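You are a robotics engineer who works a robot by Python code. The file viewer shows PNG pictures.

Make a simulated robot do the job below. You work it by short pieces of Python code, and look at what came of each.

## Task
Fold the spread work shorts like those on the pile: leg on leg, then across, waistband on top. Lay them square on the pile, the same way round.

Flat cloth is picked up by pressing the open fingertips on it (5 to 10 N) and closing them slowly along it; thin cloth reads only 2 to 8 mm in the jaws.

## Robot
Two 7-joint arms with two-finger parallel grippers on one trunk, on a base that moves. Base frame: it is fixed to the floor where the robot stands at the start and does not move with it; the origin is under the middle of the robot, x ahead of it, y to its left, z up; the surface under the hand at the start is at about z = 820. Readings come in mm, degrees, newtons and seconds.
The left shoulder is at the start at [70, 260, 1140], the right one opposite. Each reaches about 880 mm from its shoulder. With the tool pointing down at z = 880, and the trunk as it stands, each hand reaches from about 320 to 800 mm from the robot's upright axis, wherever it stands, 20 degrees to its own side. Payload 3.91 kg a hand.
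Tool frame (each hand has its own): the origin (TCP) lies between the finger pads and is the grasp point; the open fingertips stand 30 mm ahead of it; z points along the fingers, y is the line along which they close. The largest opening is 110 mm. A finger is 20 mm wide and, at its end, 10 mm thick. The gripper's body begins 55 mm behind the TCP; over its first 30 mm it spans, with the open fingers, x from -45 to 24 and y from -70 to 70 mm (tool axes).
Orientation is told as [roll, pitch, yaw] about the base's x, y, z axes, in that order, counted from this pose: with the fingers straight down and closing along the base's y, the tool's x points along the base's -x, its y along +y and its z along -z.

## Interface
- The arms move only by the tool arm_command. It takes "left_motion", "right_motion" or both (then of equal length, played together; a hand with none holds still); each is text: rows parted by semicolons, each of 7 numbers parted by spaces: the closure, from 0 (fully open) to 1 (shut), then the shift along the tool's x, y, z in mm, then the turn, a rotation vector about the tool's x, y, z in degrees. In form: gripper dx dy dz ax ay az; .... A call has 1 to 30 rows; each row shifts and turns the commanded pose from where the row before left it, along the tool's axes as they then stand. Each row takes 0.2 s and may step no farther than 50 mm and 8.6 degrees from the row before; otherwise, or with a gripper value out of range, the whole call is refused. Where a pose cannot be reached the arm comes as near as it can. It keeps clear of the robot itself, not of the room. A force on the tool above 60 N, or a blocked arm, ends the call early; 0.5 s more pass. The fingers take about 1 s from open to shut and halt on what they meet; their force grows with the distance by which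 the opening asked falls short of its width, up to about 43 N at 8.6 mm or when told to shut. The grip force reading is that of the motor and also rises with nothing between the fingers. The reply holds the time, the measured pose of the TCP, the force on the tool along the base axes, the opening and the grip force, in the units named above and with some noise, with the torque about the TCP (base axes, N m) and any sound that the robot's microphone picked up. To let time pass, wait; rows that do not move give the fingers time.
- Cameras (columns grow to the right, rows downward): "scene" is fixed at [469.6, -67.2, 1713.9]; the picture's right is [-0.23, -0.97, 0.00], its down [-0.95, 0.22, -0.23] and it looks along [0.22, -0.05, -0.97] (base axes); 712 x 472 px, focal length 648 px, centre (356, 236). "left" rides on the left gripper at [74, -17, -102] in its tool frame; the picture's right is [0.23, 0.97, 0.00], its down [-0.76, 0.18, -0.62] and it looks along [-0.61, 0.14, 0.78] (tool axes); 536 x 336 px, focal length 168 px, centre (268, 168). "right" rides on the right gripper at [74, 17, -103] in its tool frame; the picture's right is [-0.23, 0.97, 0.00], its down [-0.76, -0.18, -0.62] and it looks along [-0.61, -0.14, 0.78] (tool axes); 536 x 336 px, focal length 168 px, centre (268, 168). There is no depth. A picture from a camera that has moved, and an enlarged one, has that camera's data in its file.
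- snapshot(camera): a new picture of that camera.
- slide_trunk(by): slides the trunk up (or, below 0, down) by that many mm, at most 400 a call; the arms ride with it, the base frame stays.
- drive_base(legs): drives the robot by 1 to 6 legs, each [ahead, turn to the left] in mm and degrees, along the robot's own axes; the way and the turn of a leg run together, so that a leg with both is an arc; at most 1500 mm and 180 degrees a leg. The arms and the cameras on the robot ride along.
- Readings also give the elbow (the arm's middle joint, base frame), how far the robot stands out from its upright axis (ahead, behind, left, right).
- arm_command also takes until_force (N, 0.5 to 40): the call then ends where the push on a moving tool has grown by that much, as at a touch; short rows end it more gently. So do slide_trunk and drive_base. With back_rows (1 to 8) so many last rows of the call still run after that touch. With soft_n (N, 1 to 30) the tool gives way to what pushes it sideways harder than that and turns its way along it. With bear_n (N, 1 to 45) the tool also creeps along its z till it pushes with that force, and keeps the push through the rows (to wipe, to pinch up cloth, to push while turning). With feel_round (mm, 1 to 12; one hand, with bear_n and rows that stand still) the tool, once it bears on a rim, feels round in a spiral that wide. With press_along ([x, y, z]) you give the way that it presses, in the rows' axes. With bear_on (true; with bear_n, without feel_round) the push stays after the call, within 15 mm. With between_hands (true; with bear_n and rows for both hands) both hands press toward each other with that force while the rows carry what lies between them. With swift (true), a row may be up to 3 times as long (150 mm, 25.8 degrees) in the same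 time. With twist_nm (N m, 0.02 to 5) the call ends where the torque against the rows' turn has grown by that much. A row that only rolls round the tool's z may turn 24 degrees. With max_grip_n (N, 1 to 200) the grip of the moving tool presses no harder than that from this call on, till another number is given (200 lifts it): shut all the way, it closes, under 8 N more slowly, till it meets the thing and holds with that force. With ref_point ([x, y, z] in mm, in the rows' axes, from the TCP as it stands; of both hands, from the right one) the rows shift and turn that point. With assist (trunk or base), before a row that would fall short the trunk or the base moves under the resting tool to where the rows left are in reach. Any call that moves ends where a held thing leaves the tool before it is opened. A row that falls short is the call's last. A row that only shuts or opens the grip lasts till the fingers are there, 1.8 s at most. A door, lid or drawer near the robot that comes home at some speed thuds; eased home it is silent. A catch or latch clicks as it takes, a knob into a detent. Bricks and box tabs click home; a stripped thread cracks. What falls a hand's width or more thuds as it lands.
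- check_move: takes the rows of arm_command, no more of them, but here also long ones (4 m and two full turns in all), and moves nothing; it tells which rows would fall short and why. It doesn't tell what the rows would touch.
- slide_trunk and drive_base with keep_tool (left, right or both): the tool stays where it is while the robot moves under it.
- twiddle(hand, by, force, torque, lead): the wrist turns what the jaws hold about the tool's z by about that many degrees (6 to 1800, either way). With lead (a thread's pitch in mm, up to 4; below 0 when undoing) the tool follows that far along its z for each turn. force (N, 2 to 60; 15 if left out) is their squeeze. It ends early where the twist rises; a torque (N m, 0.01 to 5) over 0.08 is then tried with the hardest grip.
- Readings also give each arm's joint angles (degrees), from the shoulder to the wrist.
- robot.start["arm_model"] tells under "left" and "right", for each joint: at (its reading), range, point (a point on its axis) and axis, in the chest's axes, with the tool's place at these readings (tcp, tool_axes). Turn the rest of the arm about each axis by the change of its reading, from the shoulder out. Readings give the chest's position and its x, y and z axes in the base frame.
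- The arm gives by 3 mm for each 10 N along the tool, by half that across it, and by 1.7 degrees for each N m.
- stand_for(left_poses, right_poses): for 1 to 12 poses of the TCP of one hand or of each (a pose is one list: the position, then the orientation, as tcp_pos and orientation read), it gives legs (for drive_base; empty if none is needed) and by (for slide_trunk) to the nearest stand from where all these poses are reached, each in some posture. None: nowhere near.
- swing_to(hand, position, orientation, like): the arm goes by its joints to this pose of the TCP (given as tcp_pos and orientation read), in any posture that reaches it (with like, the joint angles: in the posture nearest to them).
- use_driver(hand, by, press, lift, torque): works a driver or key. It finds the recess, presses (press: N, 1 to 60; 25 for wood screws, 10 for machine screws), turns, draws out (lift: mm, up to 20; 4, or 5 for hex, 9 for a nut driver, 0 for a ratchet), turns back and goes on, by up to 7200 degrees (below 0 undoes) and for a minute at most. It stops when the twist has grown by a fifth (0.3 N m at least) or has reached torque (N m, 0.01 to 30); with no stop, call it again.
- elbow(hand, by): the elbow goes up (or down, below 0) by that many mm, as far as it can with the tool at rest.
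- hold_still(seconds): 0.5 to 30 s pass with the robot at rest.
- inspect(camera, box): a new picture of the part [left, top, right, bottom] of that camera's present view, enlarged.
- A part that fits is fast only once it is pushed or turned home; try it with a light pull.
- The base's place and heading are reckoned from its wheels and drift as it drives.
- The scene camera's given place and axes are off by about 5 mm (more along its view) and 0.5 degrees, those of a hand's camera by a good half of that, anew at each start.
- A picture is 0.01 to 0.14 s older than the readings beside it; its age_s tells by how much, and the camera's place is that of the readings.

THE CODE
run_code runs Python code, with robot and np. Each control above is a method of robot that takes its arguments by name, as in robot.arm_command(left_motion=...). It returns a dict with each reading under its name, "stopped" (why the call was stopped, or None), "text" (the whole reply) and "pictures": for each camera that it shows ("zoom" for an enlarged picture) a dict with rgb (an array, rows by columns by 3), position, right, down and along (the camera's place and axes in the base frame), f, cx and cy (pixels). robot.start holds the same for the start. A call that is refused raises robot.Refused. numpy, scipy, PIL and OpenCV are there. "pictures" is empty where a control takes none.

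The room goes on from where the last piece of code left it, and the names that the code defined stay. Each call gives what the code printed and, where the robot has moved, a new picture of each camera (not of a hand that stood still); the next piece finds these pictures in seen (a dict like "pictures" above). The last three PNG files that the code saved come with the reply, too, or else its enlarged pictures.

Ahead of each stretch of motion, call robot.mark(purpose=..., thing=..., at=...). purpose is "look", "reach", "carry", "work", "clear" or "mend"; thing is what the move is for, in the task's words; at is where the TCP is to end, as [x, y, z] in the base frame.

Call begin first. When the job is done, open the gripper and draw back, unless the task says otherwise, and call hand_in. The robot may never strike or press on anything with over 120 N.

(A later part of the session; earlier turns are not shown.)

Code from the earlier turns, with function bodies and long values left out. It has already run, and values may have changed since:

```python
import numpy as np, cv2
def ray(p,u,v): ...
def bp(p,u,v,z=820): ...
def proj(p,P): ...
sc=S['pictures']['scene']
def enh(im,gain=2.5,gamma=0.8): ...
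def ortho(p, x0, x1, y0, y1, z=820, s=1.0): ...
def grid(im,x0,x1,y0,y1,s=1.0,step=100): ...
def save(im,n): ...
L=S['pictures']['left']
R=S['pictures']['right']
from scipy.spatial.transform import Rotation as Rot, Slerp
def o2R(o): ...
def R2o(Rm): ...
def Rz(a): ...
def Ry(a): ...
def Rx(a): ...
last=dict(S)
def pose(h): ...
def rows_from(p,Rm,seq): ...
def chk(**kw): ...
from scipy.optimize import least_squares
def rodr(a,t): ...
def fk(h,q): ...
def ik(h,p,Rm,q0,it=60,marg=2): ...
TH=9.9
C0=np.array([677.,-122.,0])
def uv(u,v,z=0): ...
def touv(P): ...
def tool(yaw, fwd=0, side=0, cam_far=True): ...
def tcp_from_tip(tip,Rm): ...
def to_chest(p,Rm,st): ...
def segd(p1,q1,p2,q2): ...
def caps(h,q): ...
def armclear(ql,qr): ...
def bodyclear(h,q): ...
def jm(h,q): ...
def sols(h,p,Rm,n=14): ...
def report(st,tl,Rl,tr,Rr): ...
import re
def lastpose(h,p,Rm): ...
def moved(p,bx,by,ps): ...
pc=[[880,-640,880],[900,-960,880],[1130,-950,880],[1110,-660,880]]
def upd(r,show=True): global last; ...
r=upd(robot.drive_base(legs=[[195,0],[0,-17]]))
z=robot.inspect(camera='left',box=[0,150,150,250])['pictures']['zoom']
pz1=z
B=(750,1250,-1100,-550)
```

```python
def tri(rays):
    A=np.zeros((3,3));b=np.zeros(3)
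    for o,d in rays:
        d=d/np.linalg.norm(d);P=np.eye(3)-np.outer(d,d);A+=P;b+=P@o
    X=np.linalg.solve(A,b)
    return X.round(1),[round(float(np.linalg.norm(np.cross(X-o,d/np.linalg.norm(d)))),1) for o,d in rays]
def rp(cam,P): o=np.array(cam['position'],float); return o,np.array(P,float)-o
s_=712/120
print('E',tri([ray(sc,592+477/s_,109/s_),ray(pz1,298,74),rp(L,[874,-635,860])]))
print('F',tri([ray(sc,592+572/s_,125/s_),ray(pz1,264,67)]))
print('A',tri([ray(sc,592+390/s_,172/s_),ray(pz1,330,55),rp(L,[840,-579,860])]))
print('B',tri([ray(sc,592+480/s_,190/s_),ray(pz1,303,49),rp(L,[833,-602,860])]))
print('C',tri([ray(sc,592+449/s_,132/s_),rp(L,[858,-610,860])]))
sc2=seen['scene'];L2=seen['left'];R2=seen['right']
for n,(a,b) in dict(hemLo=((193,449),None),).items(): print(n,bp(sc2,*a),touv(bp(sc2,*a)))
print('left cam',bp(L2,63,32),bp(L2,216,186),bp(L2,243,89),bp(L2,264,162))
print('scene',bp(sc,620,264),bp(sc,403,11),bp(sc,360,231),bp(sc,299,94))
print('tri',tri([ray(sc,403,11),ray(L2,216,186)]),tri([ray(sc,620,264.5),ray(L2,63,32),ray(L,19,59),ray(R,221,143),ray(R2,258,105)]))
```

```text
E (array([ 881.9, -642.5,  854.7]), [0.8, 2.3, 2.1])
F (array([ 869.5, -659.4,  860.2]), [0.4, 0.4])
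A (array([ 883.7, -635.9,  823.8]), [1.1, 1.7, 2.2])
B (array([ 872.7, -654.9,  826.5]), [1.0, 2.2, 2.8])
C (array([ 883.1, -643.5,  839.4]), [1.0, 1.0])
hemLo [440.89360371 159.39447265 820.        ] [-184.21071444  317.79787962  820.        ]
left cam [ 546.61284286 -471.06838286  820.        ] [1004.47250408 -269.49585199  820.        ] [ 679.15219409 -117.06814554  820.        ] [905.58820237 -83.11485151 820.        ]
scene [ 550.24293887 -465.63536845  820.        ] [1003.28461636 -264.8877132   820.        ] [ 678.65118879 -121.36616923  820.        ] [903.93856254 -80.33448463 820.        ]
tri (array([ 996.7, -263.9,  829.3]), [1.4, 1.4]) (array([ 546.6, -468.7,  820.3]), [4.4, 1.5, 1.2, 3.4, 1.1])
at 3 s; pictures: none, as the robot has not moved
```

```python
def stand():
    c=last['chest position']; return (c[0],c[1],last['robot x, y, heading'][2],c[2])
def bestq(h,p,Rm,st=None,q0=None,n=30,w=None):
    ss=sols(h,*to_chest(p,Rm,st or stand()),n=n)
    if q0 is not None:
        q,e=ik(h,*to_chest(p,Rm,st or stand()),q0)
        if e<1: return q
    return max(ss,key=lambda q:jm(h,q)) if ss else None
RL1=tool(TH,33); RR1=tool(TH,0)
hovL=tcp_from_tip(uv(276,-163,885),RL1); hovR=tcp_from_tip(uv(-163,-286,880),RR1)
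robot.mark(purpose='reach',thing='right waist corner and right hem corner of the shorts',at=hovL.round().tolist())
r=upd(robot.drive_base(legs=[[0,-16]]))
ql=bestq('left',hovL,RL1,q0=[75,0,-60,35,-50,-55,-55]); qr=bestq('right',hovR,RR1,q0=[105,17,-125,95,-58,12,-56])
print(ql.round(),qr.round())
try:
    robot.mark(purpose='reach',thing='right hem corner of the shorts',at=hovR.round().tolist())
    r=upd(robot.swing_to(hand='right',position=hovR.tolist(),orientation=R2o(RR1).tolist(),like=qr.tolist()))
    robot.mark(purpose='reach',thing='right waist corner of the shorts',at=hovL.round().tolist())
    r=upd(robot.swing_to(hand='left',position=hovL.tolist(),orientation=R2o(RL1).tolist(),like=ql.tolist()))
except robot.Refused as e: print('REF',e)
```

```text
stopped: None
left [622.8, -173.1, 1162.5] [-0.1, 0.0, -32.6] F [0.1, 0.5, 0.0] w 110.0 0.0 q [152.4, 6.1, -127.9, 103.1, -46.2, 54.1, -172.5]
right [386.2, -490.6, 1112.7] [0.1, 0.2, -32.7] F [0.2, 0.1, 0.0] w 110.0 0.1 q [-22.0, 146.6, 35.7, 120.7, -57.6, 41.7, 162.5]
base [197.2, 0.3, -32.7] chest [199.3, 1.3, 1139.9] t 4.7
[ 82.   2. -49.  26. -70. -68. -48.] [ 113.   18. -122.   98.  -62.   18.  -54.]
REF it found no way there; nothing moved
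at 5 s; pictures: scene, right, left
```

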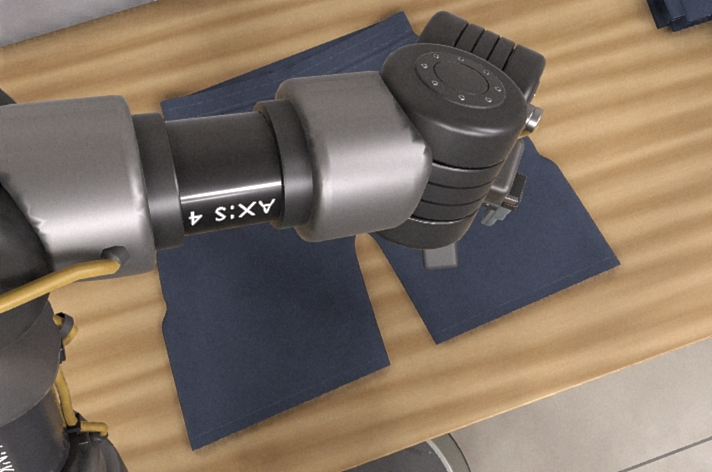

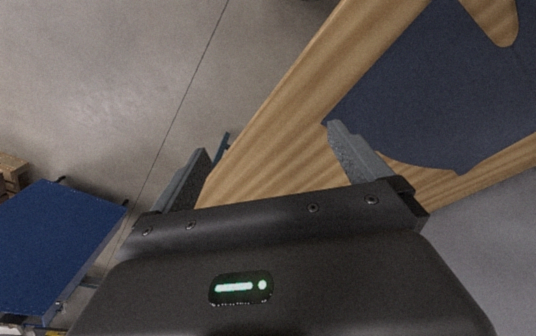

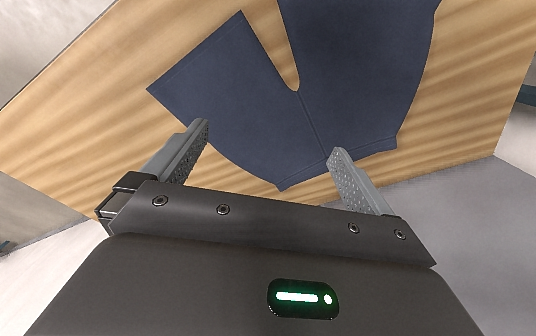

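```python
def world_fk(h,q,st=None):
    bx,by,ps,cz=st or stand(); p,Rm,pts,_=fk(h,q); A=Rz(ps); o=np.array([bx,by,cz])
    return A@p+o,A@Rm,pts@A.T+o
q0=np.array(last['right_joint angles']); qL0=np.array(last['left_joint angles'])
for t in np.linspace(0,1,11):
    q=q0+(qr-q0)*t; p,Rm,pts=world_fk('right',q)
    print(round(t,1),q.round(),p.round(),Rm[:,2].round(2),'elb',pts[3].round(),'clr',round(armclear(qL0,q)),round(armclear(ql,q)))
for t in np.linspace(0,1,6):
    q=qL0+(ql-qL0)*t; p,Rm,pts=world_fk('left',q)
    print(round(t,1),q.round(),p.round(),Rm[:,2].round(2),'elb',pts[3].round())
```

```text
0.0 [-22. 147.  36. 121. -58.  42. 162.] [ 386. -490. 1112.] [-0.  0. -1.] elb [ 136. -496. 1433.] clr 221 410
0.1 [ -9. 134.  20. 118. -58.  39. 141.] [ 327. -568. 1124.] [ 0.18  0.04 -0.98] elb [  32. -516. 1402.] clr 327 410
0.2 [  5. 121.   4. 116. -59.  37. 119.] [ 277. -615. 1096.] [ 0.35  0.1  -0.93] elb [ -46. -535. 1338.] clr 394 410
0.3 [ 18. 108. -12. 114. -59.  35.  98.] [ 261. -630. 1039.] [ 0.48  0.21 -0.85] elb [ -83. -556. 1255.] clr 394 410
0.4 [ 32.  95. -28. 112. -59.  32.  76.] [ 288. -617.  975.] [ 0.56  0.34 -0.76] elb [ -76. -581. 1171.] clr 394 410
0.5 [ 45.  82. -43. 109. -60.  30.  54.] [ 347. -577.  926.] [ 0.55  0.48 -0.68] elb [ -27. -605. 1105.] clr 394 410
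0.6 [ 59.  69. -59. 107. -60.  27.  33.] [ 417. -520.  897.] [ 0.47  0.6  -0.65] elb [  52. -623. 1072.] clr 394 410
0.7 [ 72.  56. -75. 105. -61.  25.  11.] [ 477. -458.  886.] [ 0.32  0.65 -0.69] elb [ 146. -628. 1076.] clr 337 367
0.8 [ 86.  44. -91. 103. -61.  23. -11.] [ 517. -412.  881.] [ 0.16  0.57 -0.8 ] elb [ 237. -615. 1118.] clr 263 291
0.9 [  99.   31. -107.  100.  -62.   20.  -32.] [ 544. -401.  885.] [ 0.05  0.35 -0.94] elb [ 311. -579. 1186.] clr 200 260
1.0 [ 113.   18. -122.   98.  -62.   18.  -54.] [ 566. -432.  910.] [ 0. -0. -1.] elb [ 360. -519. 1267.] clr 127 207
0.0 [ 152.    6. -128.  103.  -46.   54. -172.] [ 623. -172. 1163.] [ 0. -0. -1.] elb [ 569.   92. 1467.]
0.2 [ 138.    5. -112.   88.  -51.   30. -148.] [ 654. -320. 1185.] [ 0.11 -0.44 -0.89] elb [ 622.   46. 1415.]
0.4 [ 124.    4.  -97.   72.  -56.    5. -123.] [ 718. -409. 1220.] [ 0.25 -0.71 -0.66] elb [ 664.   10. 1350.]
0.6 [110.   3. -81.  57. -60. -19. -98.] [ 830. -421. 1203.] [ 0.49 -0.68 -0.54] elb [ 693.  -16. 1274.]
0.8 [ 96.   2. -65.  42. -65. -43. -73.] [ 935. -358. 1090.] [ 0.65 -0.38 -0.65] elb [ 709.  -30. 1191.]
1.0 [ 82.   2. -49.  26. -70. -68. -48.] [ 961. -238.  910.] [ 0.54  0.09 -0.84] elb [ 709.  -33. 1104.]
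at 5 s; pictures: none, as the robot has not moved
```

```python
def swing(h,p,Rm,like=None):
    try:
        kw={} if like is None else dict(like=[float(x) for x in like])
        return upd(robot.swing_to(hand=h,position=[float(x) for x in p],orientation=[float(x) for x in R2o(Rm)],**kw))
    except robot.Refused as e:
        print('REF',h,e); return None
def dev(h,qa,qb):
    P=np.array([world_fk(h,qa+(qb-qa)*t)[0] for t in np.linspace(0,1,15)])
    return max(segd(p,p,P[0],P[-1]) for p in P),P[:,2].min()-min(P[0,2],P[-1,2])
def nullfam(h,p,Rm,st=None,n=60):
    return sols(h,*to_chest(p,Rm,st or stand()),n=n)
fl=sorted([(dev('left',qL0,q),q) for q in nullfam('left',hovL,RL1) if jm('left',q)>6],key=lambda t:t[0][0])
for d,q in fl[:5]: print('L',np.round(d),q.round())
for dz in (0,60,120):
    fr=sorted([(dev('right',q0,q),q) for q in nullfam('right',hovR+[0,0,dz],RR1) if jm('right',q)>6 and q[1]<60],key=lambda t:t[0][0])
    for d,q in fr[:3]: print('R',dz,np.round(d),q.round())
```

```text
L [96.  0.] [  96.   -7. -132.   29.  -68.    7.   -6.]
L [103.   0.] [  96.   -7. -129.   27.  -69.    5.   -8.]
L [137.   0.] [  93.   -7. -117.   20.  -73.   -5.  -17.]
L [138.   0.] [  93.   -7. -117.   20.  -73.   -5.  -18.]
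L [141.   0.] [  93.   -7. -116.   20.  -73.   -6.  -18.]
R 0 [212. -29.] [ 111.   19. -119.   98.  -65.   17.  -55.]
R 0 [220. -32.] [ 107.   20. -112.   96.  -72.   14.  -57.]
R 60 [198. -42.] [ 119.   18. -120.   98.  -66.   24.  -55.]
at 5 s; pictures: none, as the robot has not moved
```

```python
robot.mark(purpose='reach',thing='right waist corner of the shorts',at=hovL.round().tolist())
r=swing('left',hovL,RL1,[95,-6,-125,25,-70,2,-11])
robot.mark(purpose='reach',thing='right hem corner of the shorts',at=hovR.round().tolist())
r=swing('right',hovR+[0,0,60],RR1,[121,17,-124,100,-62,25,-53])
```

```text
stopped: None
left [961.2, -237.4, 910.1] [0.0, 32.8, -170.2] F [-0.2, 0.0, 0.2] w 110.0 0.1 q [94.0, -6.3, -120.3, 22.3, -72.0, -1.7, -15.2]
right [385.5, -491.3, 1112.6] [0.1, 0.2, -32.7] F [0.1, 0.0, 0.1] w 110.0 0.1 q [-21.9, 146.6, 35.7, 120.7, -57.6, 41.7, 162.5]
base [197.2, 0.3, -32.6] chest [198.6, 0.6, 1139.9] t 8.3
REF right it found no way there; nothing moved
at 8 s; pictures: scene, left
```

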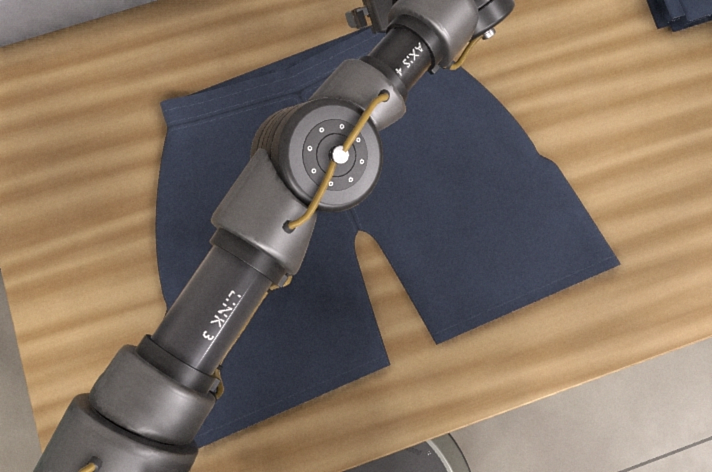

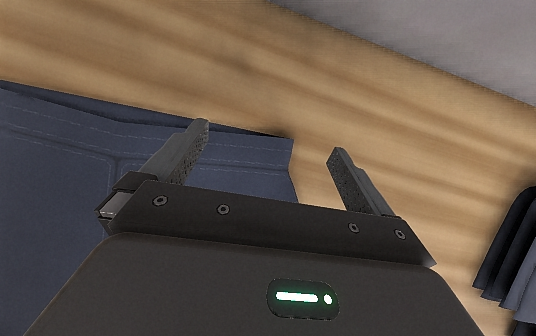

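```python
from scipy.optimize import minimize
qr=np.array([111,19,-119,98,-65,17,-55.])
def cost(x):
    q=np.array([x[0],85,x[1],x[2],x[3],x[4],54.])
    P=np.array([world_fk('right',q0+(q-q0)*t)[0] for t in np.linspace(0,1,7)]+[world_fk('right',q+(qr-q)*t)[0] for t in np.linspace(0,1,7)[1:]])
    return np.linalg.norm(np.diff(P,axis=0),axis=1).sum()+5*max(0,915-P[:-1,2].min())+20*max(0,10-jm('right',q))+2*max(0,990-P[6,2])
res=minimize(cost,[45,-43,115,-60,35],method='Nelder-Mead',options=dict(maxfev=500))
x=res.x; qm=np.array([x[0],85,x[1],x[2],x[3],x[4],54.]); pm,Rm_,pts=world_fk('right',qm)
print(qm.round(),pm.round(),Rm_[:,2].round(2),pts[3].round(),dev('right',q0,qm),dev('right',qm,qr),res.fun)
r=swing('right',pm,Rm_,qm)
if r: r=swing('right',hovR,RR1,qr)
```

```text
[ 13.  85.  29. 134. -60.  29.  54.] [ 347. -500. 1138.] [ 0.78  0.34 -0.52] [ -61. -591. 1128.] (np.float64(23.167350031692415), np.float64(0.0)) (np.float64(99.65930881755021), np.float64(-6.7123147138449895)) 541.0786661077871
stopped: None
left [961.0, -237.7, 910.3] [-0.1, 32.8, -170.3] F [-0.5, 0.1, 0.0] w 110.0 0.0 q [94.1, -6.3, -120.3, 22.3, -72.1, -1.6, -15.3]
right [347.2, -500.2, 1137.6] [-50.6, -35.4, 88.3] F [0.7, 0.3, 0.7] w 110.0 0.1 q [10.1, 86.1, 29.9, 133.8, -57.7, 28.8, 53.9]
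base [197.2, 0.3, -32.6] chest [198.4, 0.2, 1139.4] t 10.9
stopped: None
left [961.1, -237.8, 910.0] [-0.1, 32.8, -170.3] F [-0.4, 0.1, 0.2] w 110.0 0.1 q [94.1, -6.4, -120.4, 22.1, -72.0, -1.5, -15.4]
right [565.7, -431.9, 910.1] [0.1, 0.0, -170.1] F [1.1, 1.1, 0.3] w 110.0 0.0 q [110.1, 18.7, -117.5, 97.2, -67.3, 16.3, -55.6]
base [197.2, 0.3, -32.6] chest [198.6, 0.4, 1139.4] t 15.3
at 15 s; pictures: scene, right
```

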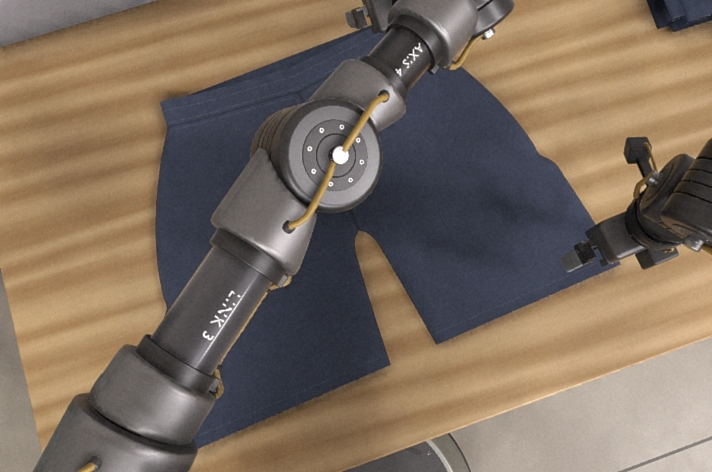

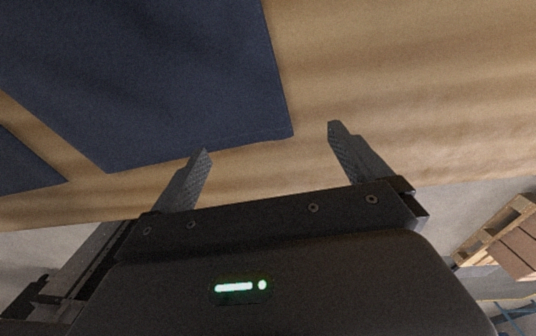

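```python
Rc=robot.snapshot(camera='right')['pictures']['right']; Lc=robot.snapshot(camera='left')['pictures']['left']
print('hem corner',touv(bp(Rc,293.5,136,822)),touv(bp(Rc,261,0,822)),touv(bp(Rc,107,173,822)))
for zz in (824,830): print('waist corner',touv(bp(Lc,293,138,zz)),touv(bp(Lc,288.5,168,zz)),touv(bp(Lc,115,158,824)))
print(tri([ray(sc,403,11),ray(Lc,293,138),ray(L2,216,186)]))
a=robot.inspect(camera='left',box=[200,100,360,200])['pictures']['zoom']; save(enh(a['rgb'],2),'a.png')
b=robot.inspect(camera='right',box=[0,170,268,336])['pictures']['zoom']; save(enh(b['rgb'],2.2),'b.png')
def foldpose(t,sdR=35,fwL=33):
    # t: 0..1 angle fraction; tip centre of shut fingers
    a=np.pi*t
    rl,rr=143,262
    zl=822+14*t+0.92*rl*np.sin(a); zr=822+14*t+0.92*rr*np.sin(a)
    Rl=tool(TH,fwL); Rr=tool(TH,0,sdR*np.clip((t-0.25)/0.6,0,1))
    return (tcp_from_tip(uv(276,-rl*np.cos(a),zl+5),Rl),Rl),(tcp_from_tip(uv(-163,-rr*np.cos(a),zr),Rr),Rr)
ts=np.linspace(0,1,21)
for sd in (35,45):
  print(chk(left=[(1,*foldpose(t,sd)[0]) for t in ts],right=[(1,*foldpose(t,sd)[1]) for t in ts]))
```

```text
hem corner [-195.46967675 -312.60111646  822.        ] [ -67.54907432 -303.3967404   822.        ] [-193.108796    -33.97561544  822.        ]
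waist corner [ 290.78867499 -201.5585847   824.        ] [ 251.79680283 -203.63481967  824.        ] [ 2.27161648e+02 -4.65204230e-01  8.24000000e+02]
waist corner [ 290.09156747 -200.01817077  830.        ] [ 252.19702756 -202.03597511  830.        ] [ 2.27161648e+02 -4.65204230e-01  8.24000000e+02]
(array([ 997.8, -266.2,  827.9]), [3.1, 3.4, 0.7])
every row is in reach
every row is in reach
at 15 s; pictures: scene, a.png, b.png
```

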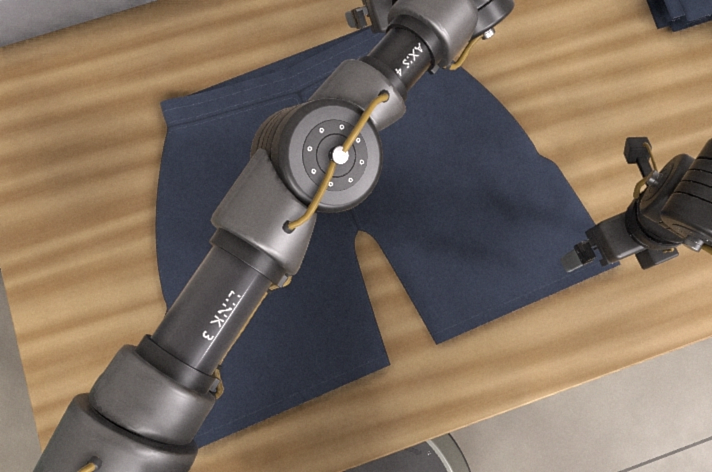

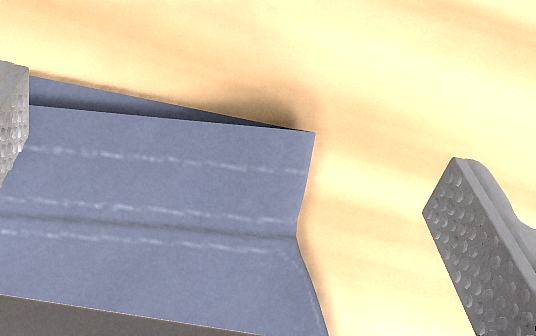

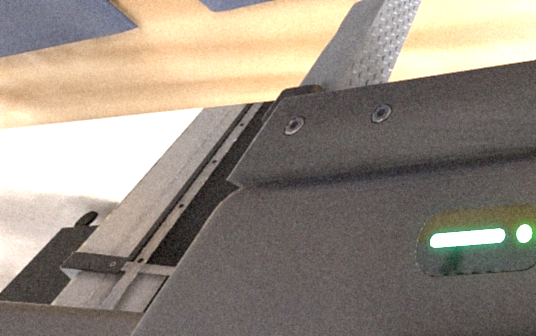

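```python
def mark_pts(p,Ps,gain=2,col=(255,0,0)):
    im=enh(p['rgb'],gain).copy()
    for P in Ps:
        q=proj(p,P); cv2.drawMarker(im,(int(round(q[0]-.5)),int(round(q[1]-.5))),col,cv2.MARKER_CROSS,9,1)
    return im
ims=[]
for h in ('left','right'):
    p,Rm=pose(h)
    Ps=[p+Rm@np.array([x,y,30]) for x in (-10,10) for y in (-55,55)]
    z=robot.inspect(camera=h,box=[180,90,360,203])['pictures']['zoom']
    print(h,[proj(z,P).round(1).tolist() for P in Ps])
    ims.append(mark_pts(z,Ps)); globals()['cal_'+h]=(z,p,Rm)
save(cv2.resize(np.vstack(ims),None,fx=1.6,fy=1.6,interpolation=cv2.INTER_CUBIC),'a.png')
for sd in (15,22,28):
  print(sd,chk(left=[(1,*foldpose(t,sd)[0]) for t in ts],right=[(1,*foldpose(t,sd)[1]) for t in ts]))
```

```text
left [[72.9, 144.0], [414.3, 211.3], [72.7, 81.0], [441.2, 160.0]]
right [[104.7, 210.8], [446.5, 143.4], [77.3, 159.4], [446.3, 80.2]]
15 right hand would fall short: row 16, 17, 18, 19, 20, 21 (row 16: the arm would meet the robot's body; short by 9.0 mm and 0.0 degrees; no clear posture reaches the last pose from here; it does with the tool turned by [30.0, 5.0, 0.0] degrees about the base axes; with assist the robot looks for a place from which the rows are in reach)
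22 right hand would fall short: row 18, 19, 20, 21 (row 18: joint 2 at its end (1 is at the shoulder); short by 19.0 mm and 1.0 degrees; the last pose is in reach with the trunk moved by -400.0 mm; with assist the robot looks for a place from which the rows are in reach)
28 right hand would fall short: row 19, 20, 21 (row 19: joint 2 at its end (1 is at the shoulder); short by 10.0 mm and 0.0 degrees; the last pose is in reach with the trunk moved by -400.0 mm; with assist the robot looks for a place from which the rows are in reach)
at 15 s; pictures: scene, a.png
```

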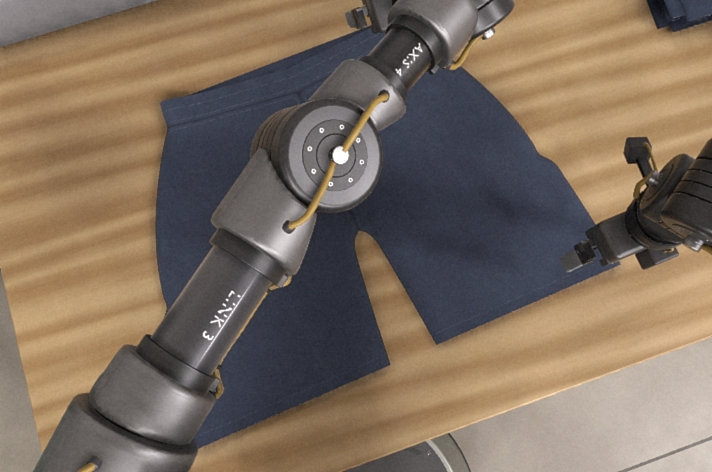

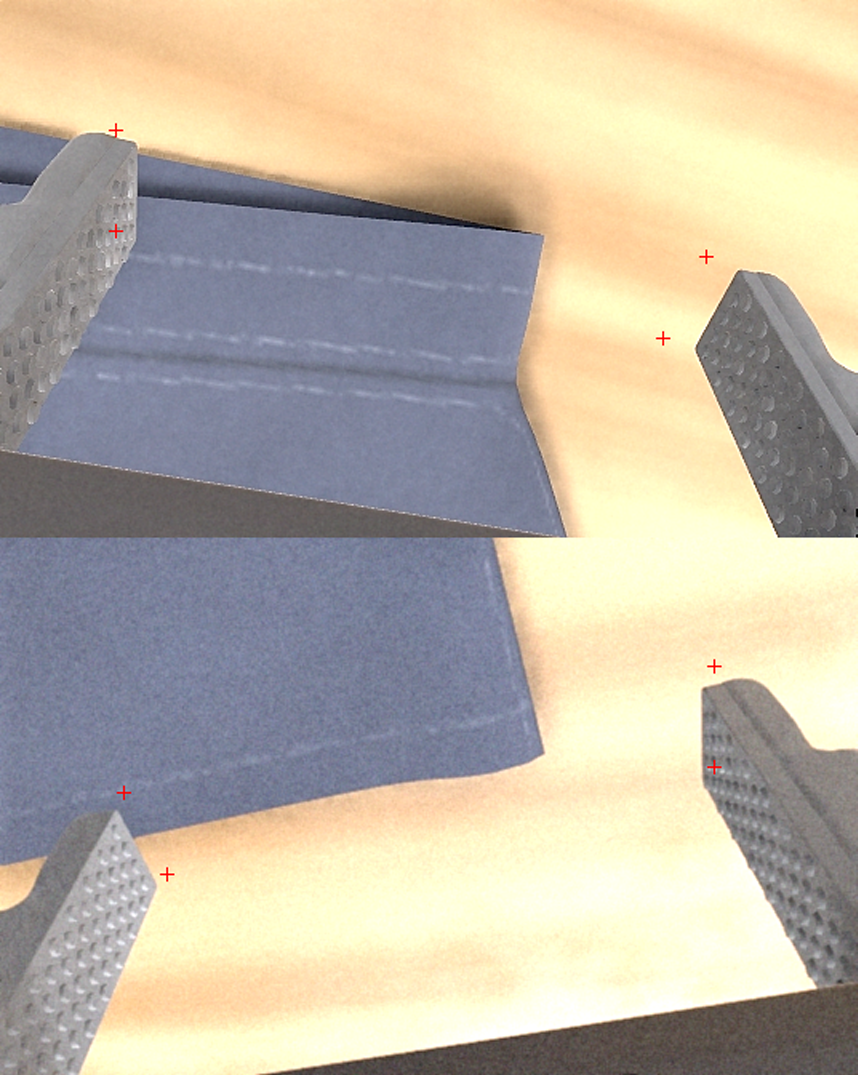

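```python
obs={'left':np.array([[136,245],[696,349],[137,143],[738,271]])/1.6,'right':(np.array([[157,885],[703,784],[117,810],[703,688]])-[0,537.6])/1.6}
CAL={}
def corr(p,h,x=None):
    x=CAL[h] if x is None else x
    A=np.array([p['right'],p['down'],p['along']],float).T
    q=dict(p); q['position']=np.array(p['position'])+A@x[:3]; B=A@Rot.from_rotvec(x[3:],degrees=True).as_matrix()
    q['right'],q['down'],q['along']=B.T; return q
for h in obs:
    z,p,Rm=globals()['cal_'+h]
    Ps=[p+Rm@np.array([x,y,30]) for x in (-10,10) for y in (-55,55)]
    f=lambda x: np.r_[(np.array([proj(corr(z,h,x),P) for P in Ps])-obs[h]).ravel()/1.5,x[:3]/3,x[3:]/0.3]
    s=least_squares(f,np.zeros(6)); CAL[h]=s.x; print(h,s.x.round(2),s.fun[:8].round(1))
Rk=corr(Rc,'right');Lk=corr(Lc,'left')
print('hem corner',touv(bp(Rk,293.5,136,822)),touv(bp(Rk,261,0,822)),touv(bp(Rk,107,173,822)))
print('waist corner',touv(bp(Lk,293.7,139.3,828)),touv(bp(Lk,288.5,170,827)),touv(bp(Lk,115,158,824)))
print(tri([ray(sc,403,11),ray(Lk,293.7,139.3),ray(corr(L2,'left'),216,186)]))
```

```text
left [-4.49 -3.    3.5   0.03 -0.18  0.14] [ 0.2 -0.1 -1.2  1.2  0.2 -0.2  0.5 -0.9]
right [ 1.57 -2.98 -0.86  0.01  0.11 -0.22] [ 1.   1.5 -0.   0.4 -0.5 -1.  -0.3 -0.9]
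hem corner [-192.27397133 -315.02513807  822.        ] [ -65.20095448 -305.34887036  822.        ] [-191.19730815  -37.86965851  822.        ]
waist corner [ 290.11898738 -195.62095227  828.        ] [ 251.49690934 -197.09170591  827.        ] [230.09538974   1.97433429 824.        ]
(array([ 996.5, -266.6,  826. ]), [4.3, 1.3, 5.4])
at 15 s; pictures: none, as the robot has not moved
```

```python
def grip(h): return float(np.clip(1-last[h+'_gripper_width']/110,0,1))
G={'left':0.0,'right':0.0}
def line(a,b,n,ease=True):
    (g0,p0,Q0),(g1,p1,Q1)=a,b
    sl=Slerp([0,1],Rot.from_matrix([Q0,Q1])); out=[]
    for i in range(1,n+1):
        t=i/n
        if ease: t=0.5*t+0.5*(0.5-0.5*np.cos(np.pi*t))
        out.append((g0+(g1-g0)*t,np.array(p0)+(np.array(p1)-np.array(p0))*t,sl([min(t,1)]).as_matrix()[0]))
    return out
def cur(h): return (G[h],*pose(h))
def go(left=None,right=None,show=True,**kw):
    m={}
    for h,s in (('left',left),('right',right)):
        if s: m[h+'_motion']=rows_from(*pose(h),s)
    r=robot.arm_command(**m,**kw)
    for h,s in (('left',left),('right',right)):
        if s: G[h]=s[-1][0]
    upd(r,show)
    if show:
        ex=[l for l in r['text'].split('\n') if not re.match(r'(clock|left_|right_|trunk|robot x|stands|chest)',l)]
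        if ex: print(ex)
    return r
def tip(h): p,Rm=pose(h); return touv(p+30*Rm[:,2]).round(1)
g0=1-48/110
robot.mark(purpose='reach',thing='right waist corner and right hem corner of the shorts',at=uv(-168,-282,852).round().tolist())
gl=(g0,tcp_from_tip(uv(276,-163,842),RL1),RL1); gr=(g0,tcp_from_tip(uv(-168,-282,834),RR1),RR1)
sl_=line(cur('left'),gl,5); sr_=line(cur('right'),gr,5)
r=go(left=[(g0,p,Q) for g,p,Q in sl_],right=[(g0,p,Q) for g,p,Q in sr_])
print(tip('left'),tip('right'))
r=go(right=[(g0,*pose('right'))]*4,bear_n=7)
print(tip('right'))
a=robot.inspect(camera='right',box=[180,90,360,203])['pictures']['zoom']; save(enh(a['rgb'],2),'a.png')
a=robot.inspect(camera='left',box=[180,90,360,203])['pictures']['zoom']; save(enh(a['rgb'],2),'b.png')
```

```text
stopped: None
left [961.3, -237.9, 866.9] [0.1, 33.1, -169.9] F [-0.2, 0.2, 0.2] w 48.0 0.0 q [90.5, -7.8, -128.8, 21.8, -67.0, 3.4, -10.1]
right [559.8, -428.3, 863.3] [-0.1, -0.1, -170.0] F [1.3, 1.2, 0.5] w 48.7 0.1 q [105.1, 18.9, -118.6, 97.6, -64.9, 11.2, -55.1]
base [197.2, 0.3, -32.6] chest [198.7, 0.7, 1138.9] t 16.8
["left joints allow a turn about the tool's z of: [180.0, -210.0]", "right joints allow a turn about the tool's z of: [230.0, -120.0]"]
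[ 276.5 -163.   841.8] [-168.2 -281.5  833.3]
stopped: None
left [961.1, -238.0, 867.0] [0.1, 33.0, -170.0] F [-0.2, 0.1, 0.0] w 48.0 0.1 q [90.5, -7.7, -128.7, 21.9, -67.0, 3.4, -10.1]
right [559.8, -428.0, 854.3] [-0.1, -0.1, -170.0] F [1.0, 0.8, 0.6] w 47.7 0.1 q [104.1, 18.7, -118.9, 97.2, -64.4, 10.4, -55.3]
base [197.2, 0.3, -32.7] chest [198.6, 0.5, 1138.8] t 18.4
["right joints allow a turn about the tool's z of: [230.0, -120.0]"]
[-168.1 -281.2  824.3]
at 18 s; pictures: scene, right, left, a.png, b.png
```

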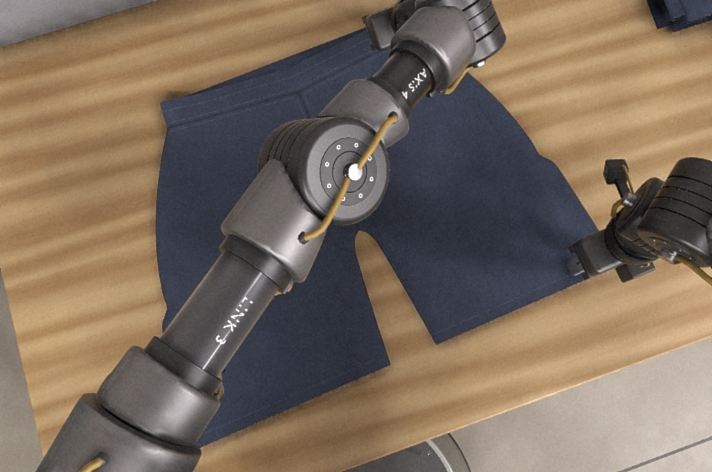

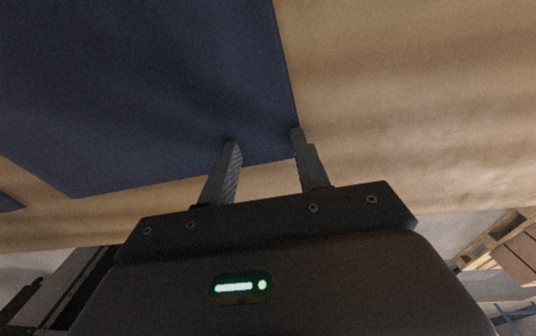

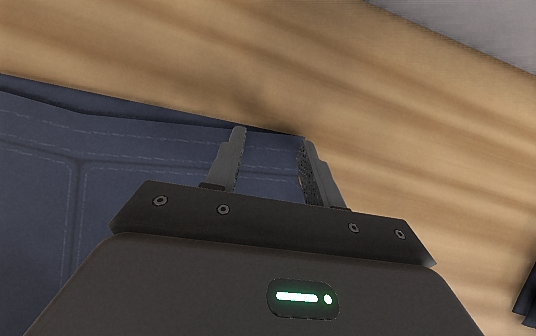

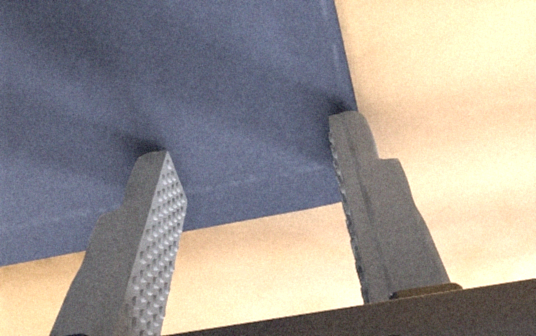

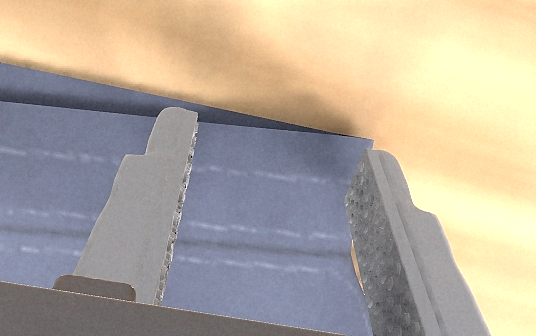

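```python
V=Rz(TH)@np.array([0,1.,0]); U=Rz(TH)@np.array([1.,0,0]); Z=np.array([0,0,1.])
def pinch_seq(h,shift,nwait=6,nclose=10,ntail=2):
    g,p,Q=cur(h)
    s=[(g,p,Q)]*nwait+line((g,p,Q),(1.0,p+shift,Q),nclose,ease=False)
    return s+[s[-1]]*ntail
r=go(right=pinch_seq('right',20*V),bear_n=7)
print(tip('right'),r['right_wrist_torque'])
a=robot.inspect(camera='right',box=[180,90,360,203])['pictures']['zoom']; save(enh(a['rgb'],2),'a.png')
a=robot.inspect(camera='scene',box=[520,190,670,290])['pictures']['zoom']; save(enh(a['rgb'],2),'b.png')
```

```text
stopped: None
left [960.7, -237.7, 867.6] [0.1, 33.1, -169.9] F [-0.3, 0.1, 0.1] w 48.0 0.1 q [90.7, -7.6, -128.5, 22.3, -67.1, 3.1, -10.0]
right [557.1, -408.9, 852.8] [0.0, -0.2, -170.2] F [0.9, 0.1, 6.3] w 2.5 43.0 q [103.7, 17.4, -117.8, 99.3, -64.9, 9.3, -51.8]
base [197.2, 0.3, -32.7] chest [198.3, 0.9, 1138.9] t 22.6
["right joints allow a turn about the tool's z of: [230.0, -130.0]"]
[-167.5 -262.   822.8] [-0.13, 0.16, 0.02]
at 23 s; pictures: scene, right, a.png, b.png
```

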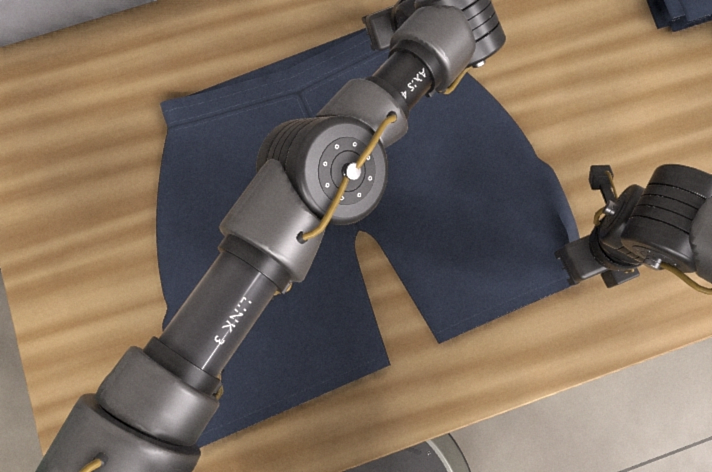

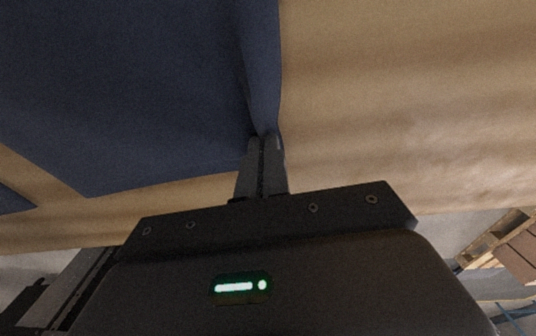

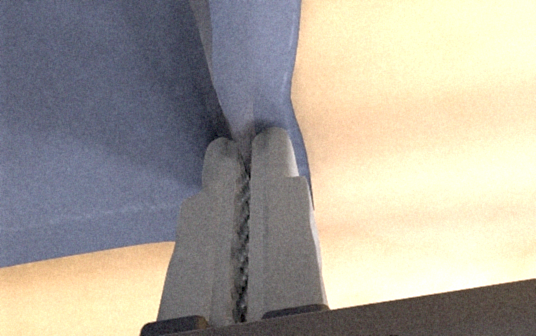

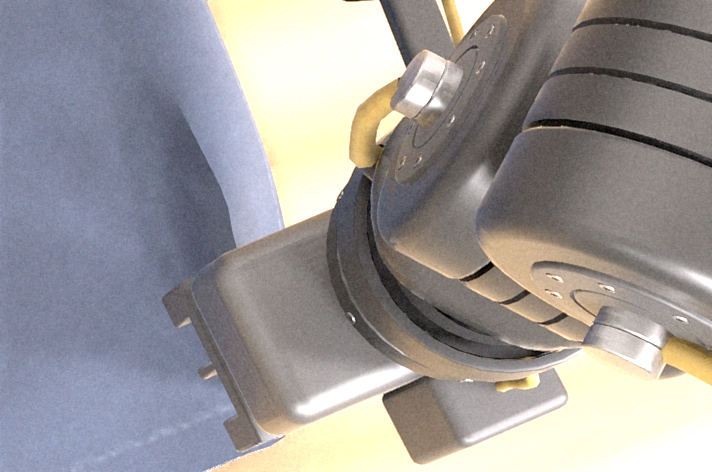

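```python
def down_in(h): return (pose(h)[1].T@np.array([0,0,-1.])).round(4).tolist()
robot.mark(purpose='reach',thing='right waist corner of the shorts',at=tcp_from_tip(uv(276,-143,828),RL1).round().tolist())
g,p,Q=cur('left'); p1=p-[0,0,5]
s=[(g,p1,Q)]*8+line((g,p1,Q),(1.0,p1+20*V,Q),10,ease=False); s+=[s[-1]]*2
r=go(left=s,bear_n=7,press_along=down_in('left'))
print(tip('left'),r['left_wrist_torque'])
a=robot.inspect(camera='left',box=[180,90,360,203])['pictures']['zoom']; save(enh(a['rgb'],2),'a.png')
```

```text
stopped: None
left [956.4, -220.0, 853.1] [0.6, 33.2, -169.7] F [-1.3, -1.7, 6.7] w 4.7 43.6 q [92.2, -0.5, -123.3, 37.3, -66.9, -5.6, -4.4]
right [556.6, -409.0, 852.9] [0.0, 0.1, -170.2] F [2.5, 1.0, 5.2] w 2.5 43.1 q [103.6, 17.6, -117.7, 99.5, -64.7, 9.0, -51.8]
base [197.2, 0.3, -32.7] chest [197.5, 0.8, 1138.9] t 26.8
["left joints allow a turn about the tool's z of: [180.0, -360.0]"]
[ 274.8 -144.8  828. ] [-0.09, -0.05, -0.04]
at 27 s; pictures: scene, left, a.png
```

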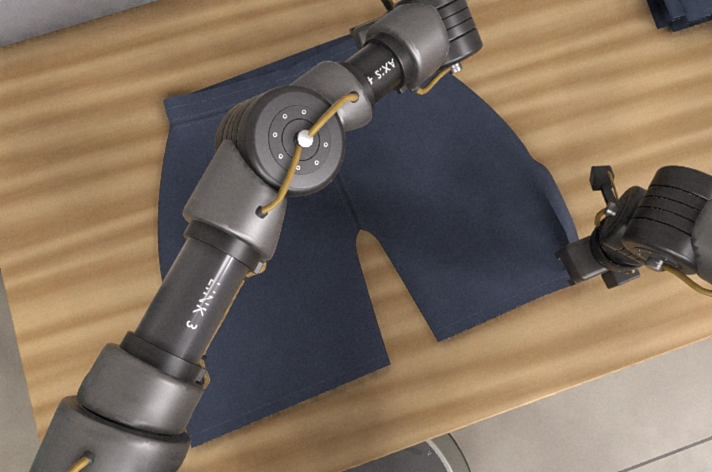

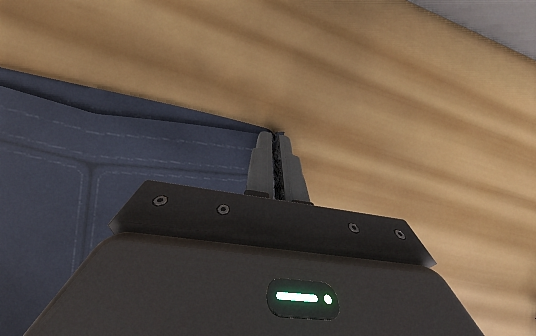

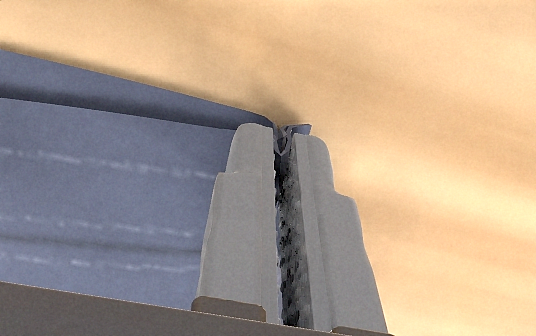

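```python
s3=seen['scene']
print(touv(bp(s3,163,98,828)),touv(bp(s3,193,446,822)),touv(bp(s3,358,229,822)),touv(bp(s3,389,364,822)),touv(bp(s3,439,342,822)))
def fold1(t,sdR=35,vl=141,vr=262,ul=274,ur=-167):
    a=np.pi*t; c=0.5-0.5*np.cos(a)
    Rl=tool(TH,33); Rr=tool(TH,0,sdR*np.clip((t-0.25)/0.6,0,1))
    tl=uv(275+(ul-275)*c,-145+(vl+145)*c,828+12*c+0.92*143*np.sin(a))
    tr=uv(-167.5+(ur+167.5)*c,-262+(vr+262)*c,823+16*c+0.93*262*np.sin(a))
    return (1.0,tcp_from_tip(tl,Rl),Rl),(1.0,tcp_from_tip(tr,Rr),Rr)
ts=np.r_[0.012,0.035,np.linspace(0.07,0.6,16)]
robot.mark(purpose='work',thing='fold the right leg onto the left leg',at=fold1(1)[1][1].round().tolist())
r=go(left=[fold1(t)[0] for t in ts],right=[fold1(t)[1] for t in ts])
print(tip('left'),tip('right'))
```

```text
[299.15483424 190.11974958 828.        ] [-180.68992492  316.02201555  822.        ] [  5.08035989   2.01084488 822.        ] [-184.01994337   36.64340204  822.        ] [-183.5758954   -37.77363185  822.        ]
stopped: None
left [924.8, -34.6, 983.5] [-0.1, 32.8, -170.2] F [-1.6, 0.1, 0.4] w 4.7 43.0 q [117.1, 30.9, -123.1, 94.9, -77.4, -10.6, 12.9]
right [500.7, -80.5, 1091.5] [-20.6, -0.2, -170.0] F [2.8, 0.6, 0.0] w 2.5 42.8 q [121.4, -0.8, -83.4, 111.8, -58.4, 34.7, -2.8]
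base [197.2, 0.3, -32.6] chest [199.1, 1.4, 1139.7] t 30.9
["left joints allow a turn about the tool's z of: [190.0, -160.0]", "right joints allow a turn about the tool's z of: [180.0, -180.0]"]
[275.4  43.5 958.3] [-166.7   81.7 1063.4]
at 31 s; pictures: scene, right, left
```

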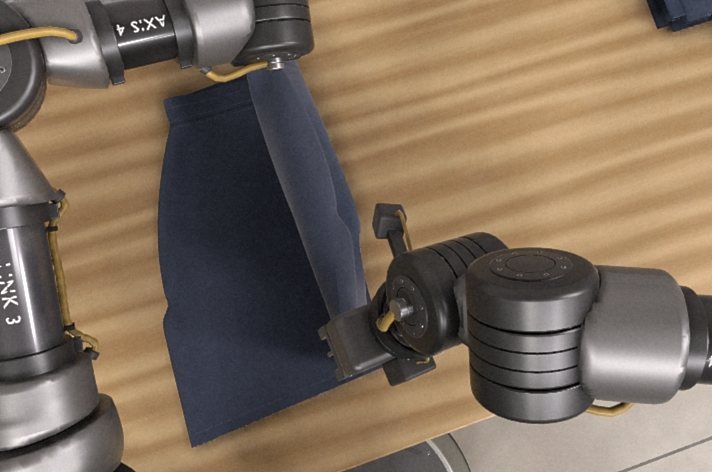

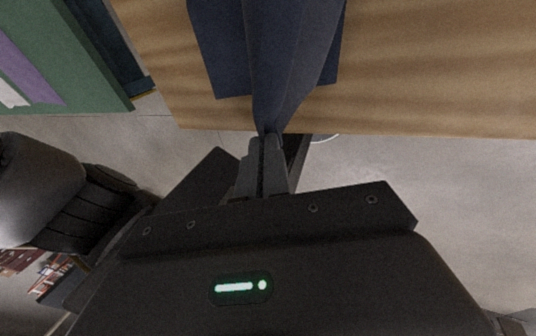

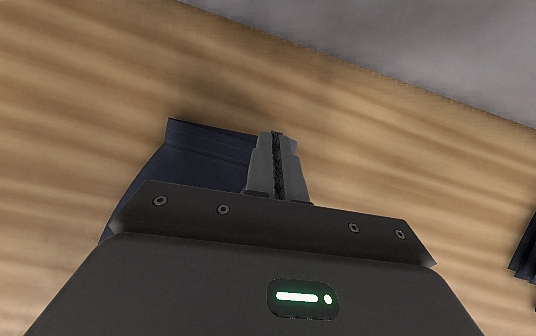

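```python
a=robot.inspect(camera='scene',box=[130,40,490,400])['pictures']['zoom']; save(enh(a['rgb'],2),'a.png')
Rk=corr(seen['right'],'right');Lk=corr(seen['left'],'left')
print('hem L',touv(bp(Rk,216,99,822)),touv(bp(Rk,337,83,822)),'waist L',touv(bp(Lk,168,118,828)),touv(bp(Lk,164,143,826)))
def fold1b(t,sdR=35,sdL=-45,fwL=20,vl=141,vr=262,ul=275,ur=-167,zl=20,zr=16):
    a=np.pi*t; c=0.5-0.5*np.cos(a); k=np.clip((t-0.6)/0.36,0,1)
    Rl=tool(TH,33+(fwL-33)*k,sdL*k); s0=35*(0.35/0.6); Rr=tool(TH,0,s0+(sdR-s0)*np.clip((t-0.6)/0.25,0,1))
    tl=uv(275+(ul-275)*c,-145+(vl+145)*c,828+zl*c+0.92*143*np.sin(a))
    tr=uv(-167.5+(ur+167.5)*c,-262+(vr+262)*c,823+zr*c+0.93*262*np.sin(a))
    return (1.0,tcp_from_tip(tl,Rl),Rl),(1.0,tcp_from_tip(tr,Rr),Rr)
ts=np.linspace(0.62,1,14)
for kw in (dict(),dict(sdL=-60,fwL=10),dict(sdL=-35,fwL=25),dict(sdR=30)):
    print(kw,chk(left=[fold1b(t,**kw)[0] for t in ts],right=[fold1b(t,**kw)[1] for t in ts]))
```

```text
hem L [-188.87422085  319.49087572  822.        ] [-189.9119702    34.75800452  822.        ] waist L [290.13862402 191.34565977 828.        ] [251.37839431 193.1304014  826.        ]
{} every row is in reach
{'sdL': -60, 'fwL': 10} every row is in reach
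{'sdL': -35, 'fwL': 25} every row is in reach
{'sdR': 30} right hand would fall short: row 12, 13 (row 12: joint 2 at its end (1 is at the shoulder); short by 21.0 mm and 0.0 degrees; the last pose is in reach with the trunk moved by -150.0 mm; with assist the robot looks for a place from which the rows are in reach)
at 33 s; pictures: scene, a.png
```

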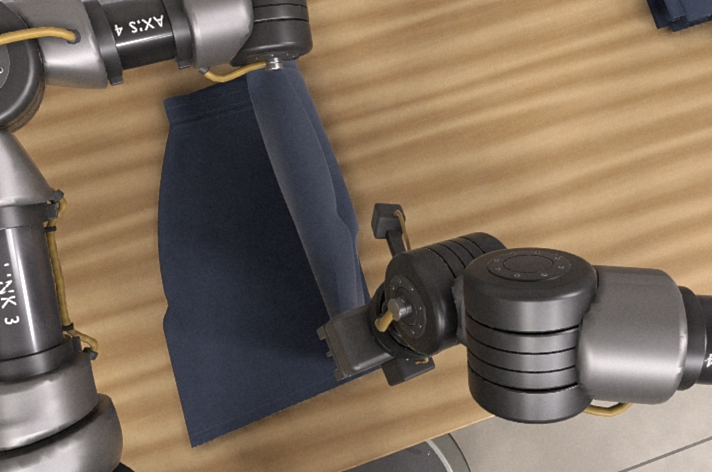

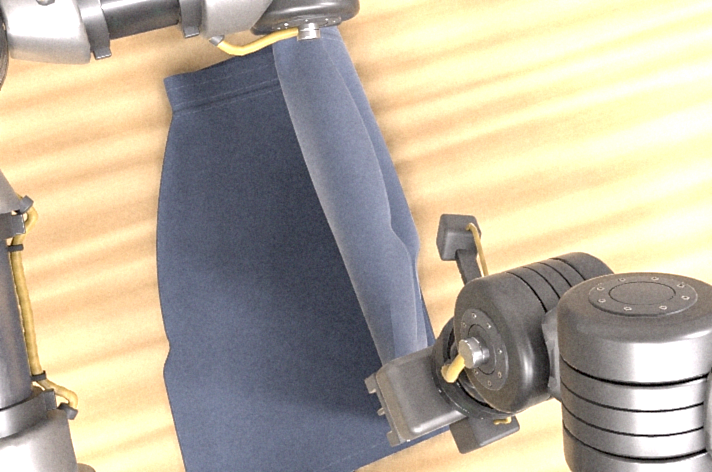

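```python
kw=dict(sdR=37,sdL=-45,fwL=20,vl=136,vr=259,ul=274,ur=-165,zl=17,zr=16)
ts=np.r_[np.linspace(0.625,0.96,14),0.98,0.993,1]
sl_=[fold1b(t,**kw)[0] for t in ts]; sr_=[fold1b(t,**kw)[1] for t in ts]
c=chk(left=sl_,right=sr_); print(c)
if c.startswith('every'):
    r=go(left=sl_,right=sr_); print(tip('left'),tip('right'))
    a=robot.inspect(camera='scene',box=[110,40,470,470])['pictures']['zoom']; save(enh(a['rgb'],2),'a.png')
```

```text
every row is in reach
stopped: None
left [909.9, 78.2, 865.4] [46.5, 14.3, -155.7] F [-1.2, 0.6, 0.3] w 4.7 43.4 q [97.6, 77.0, -121.4, 109.4, -18.3, -12.3, -16.6]
right [473.5, 86.0, 863.2] [-36.9, 0.0, -170.2] F [1.9, 0.6, 1.5] w 2.5 43.3 q [88.8, -21.3, -102.7, 106.6, -41.8, -0.6, -6.8]
base [197.2, 0.3, -32.6] chest [198.8, 1.0, 1139.5] t 36.3
["left joints allow a turn about the tool's z of: [160.0, -190.0]", "right joints allow a turn about the tool's z of: [190.0, -170.0]"]
[274.2 137.4 845.4] [-164.7  257.9  839.2]
at 36 s; pictures: scene, right, left, a.png
```

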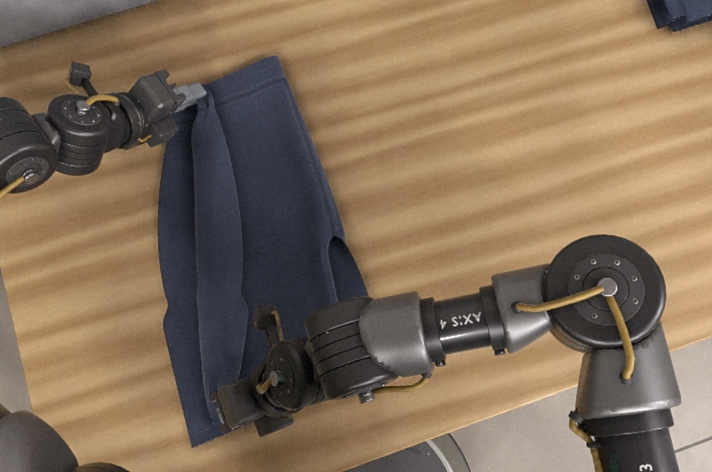

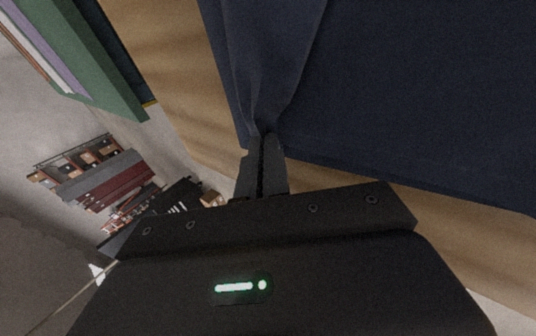

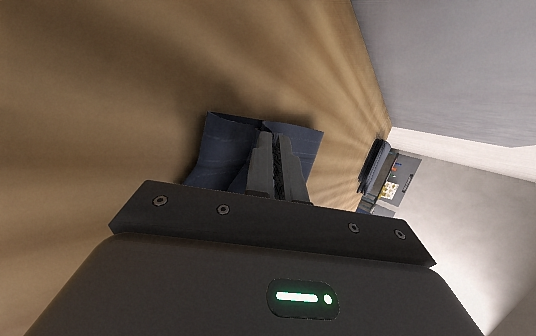

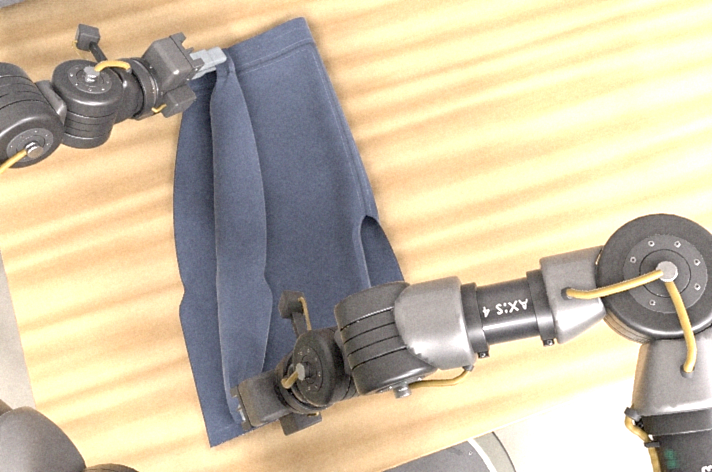

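```python
def ouv(p,u0=-330,u1=360,v0=-150,v1=400,z=826,s=1.3,gain=2):
    us=np.arange(u1,u0,-1/s); vs=np.arange(v1,v0,-1/s); A,Bv=np.meshgrid(us,vs,indexing='ij')
    Q=C0+A[...,None]*U+Bv[...,None]*V+z*Z-np.array(p['position'])
    w=Q@np.array(p['along']); w=np.where(w>1,w,1e-3)
    x=p['cx']+p['f']*(Q@np.array(p['right']))/w; y=p['cy']+p['f']*(Q@np.array(p['down']))/w
    im=cv2.remap(np.ascontiguousarray(p['rgb']),(x-0.5).astype(np.float32),(y-0.5).astype(np.float32),cv2.INTER_CUBIC)
    return grid(enh(im,gain),u0,u1,v0,v1,s=s,step=50)
save(ouv(a),'a.png'); save(ouv(sc,v0=-350),'b.png')
```

```text
at 36 s; pictures: a.png, b.png
```

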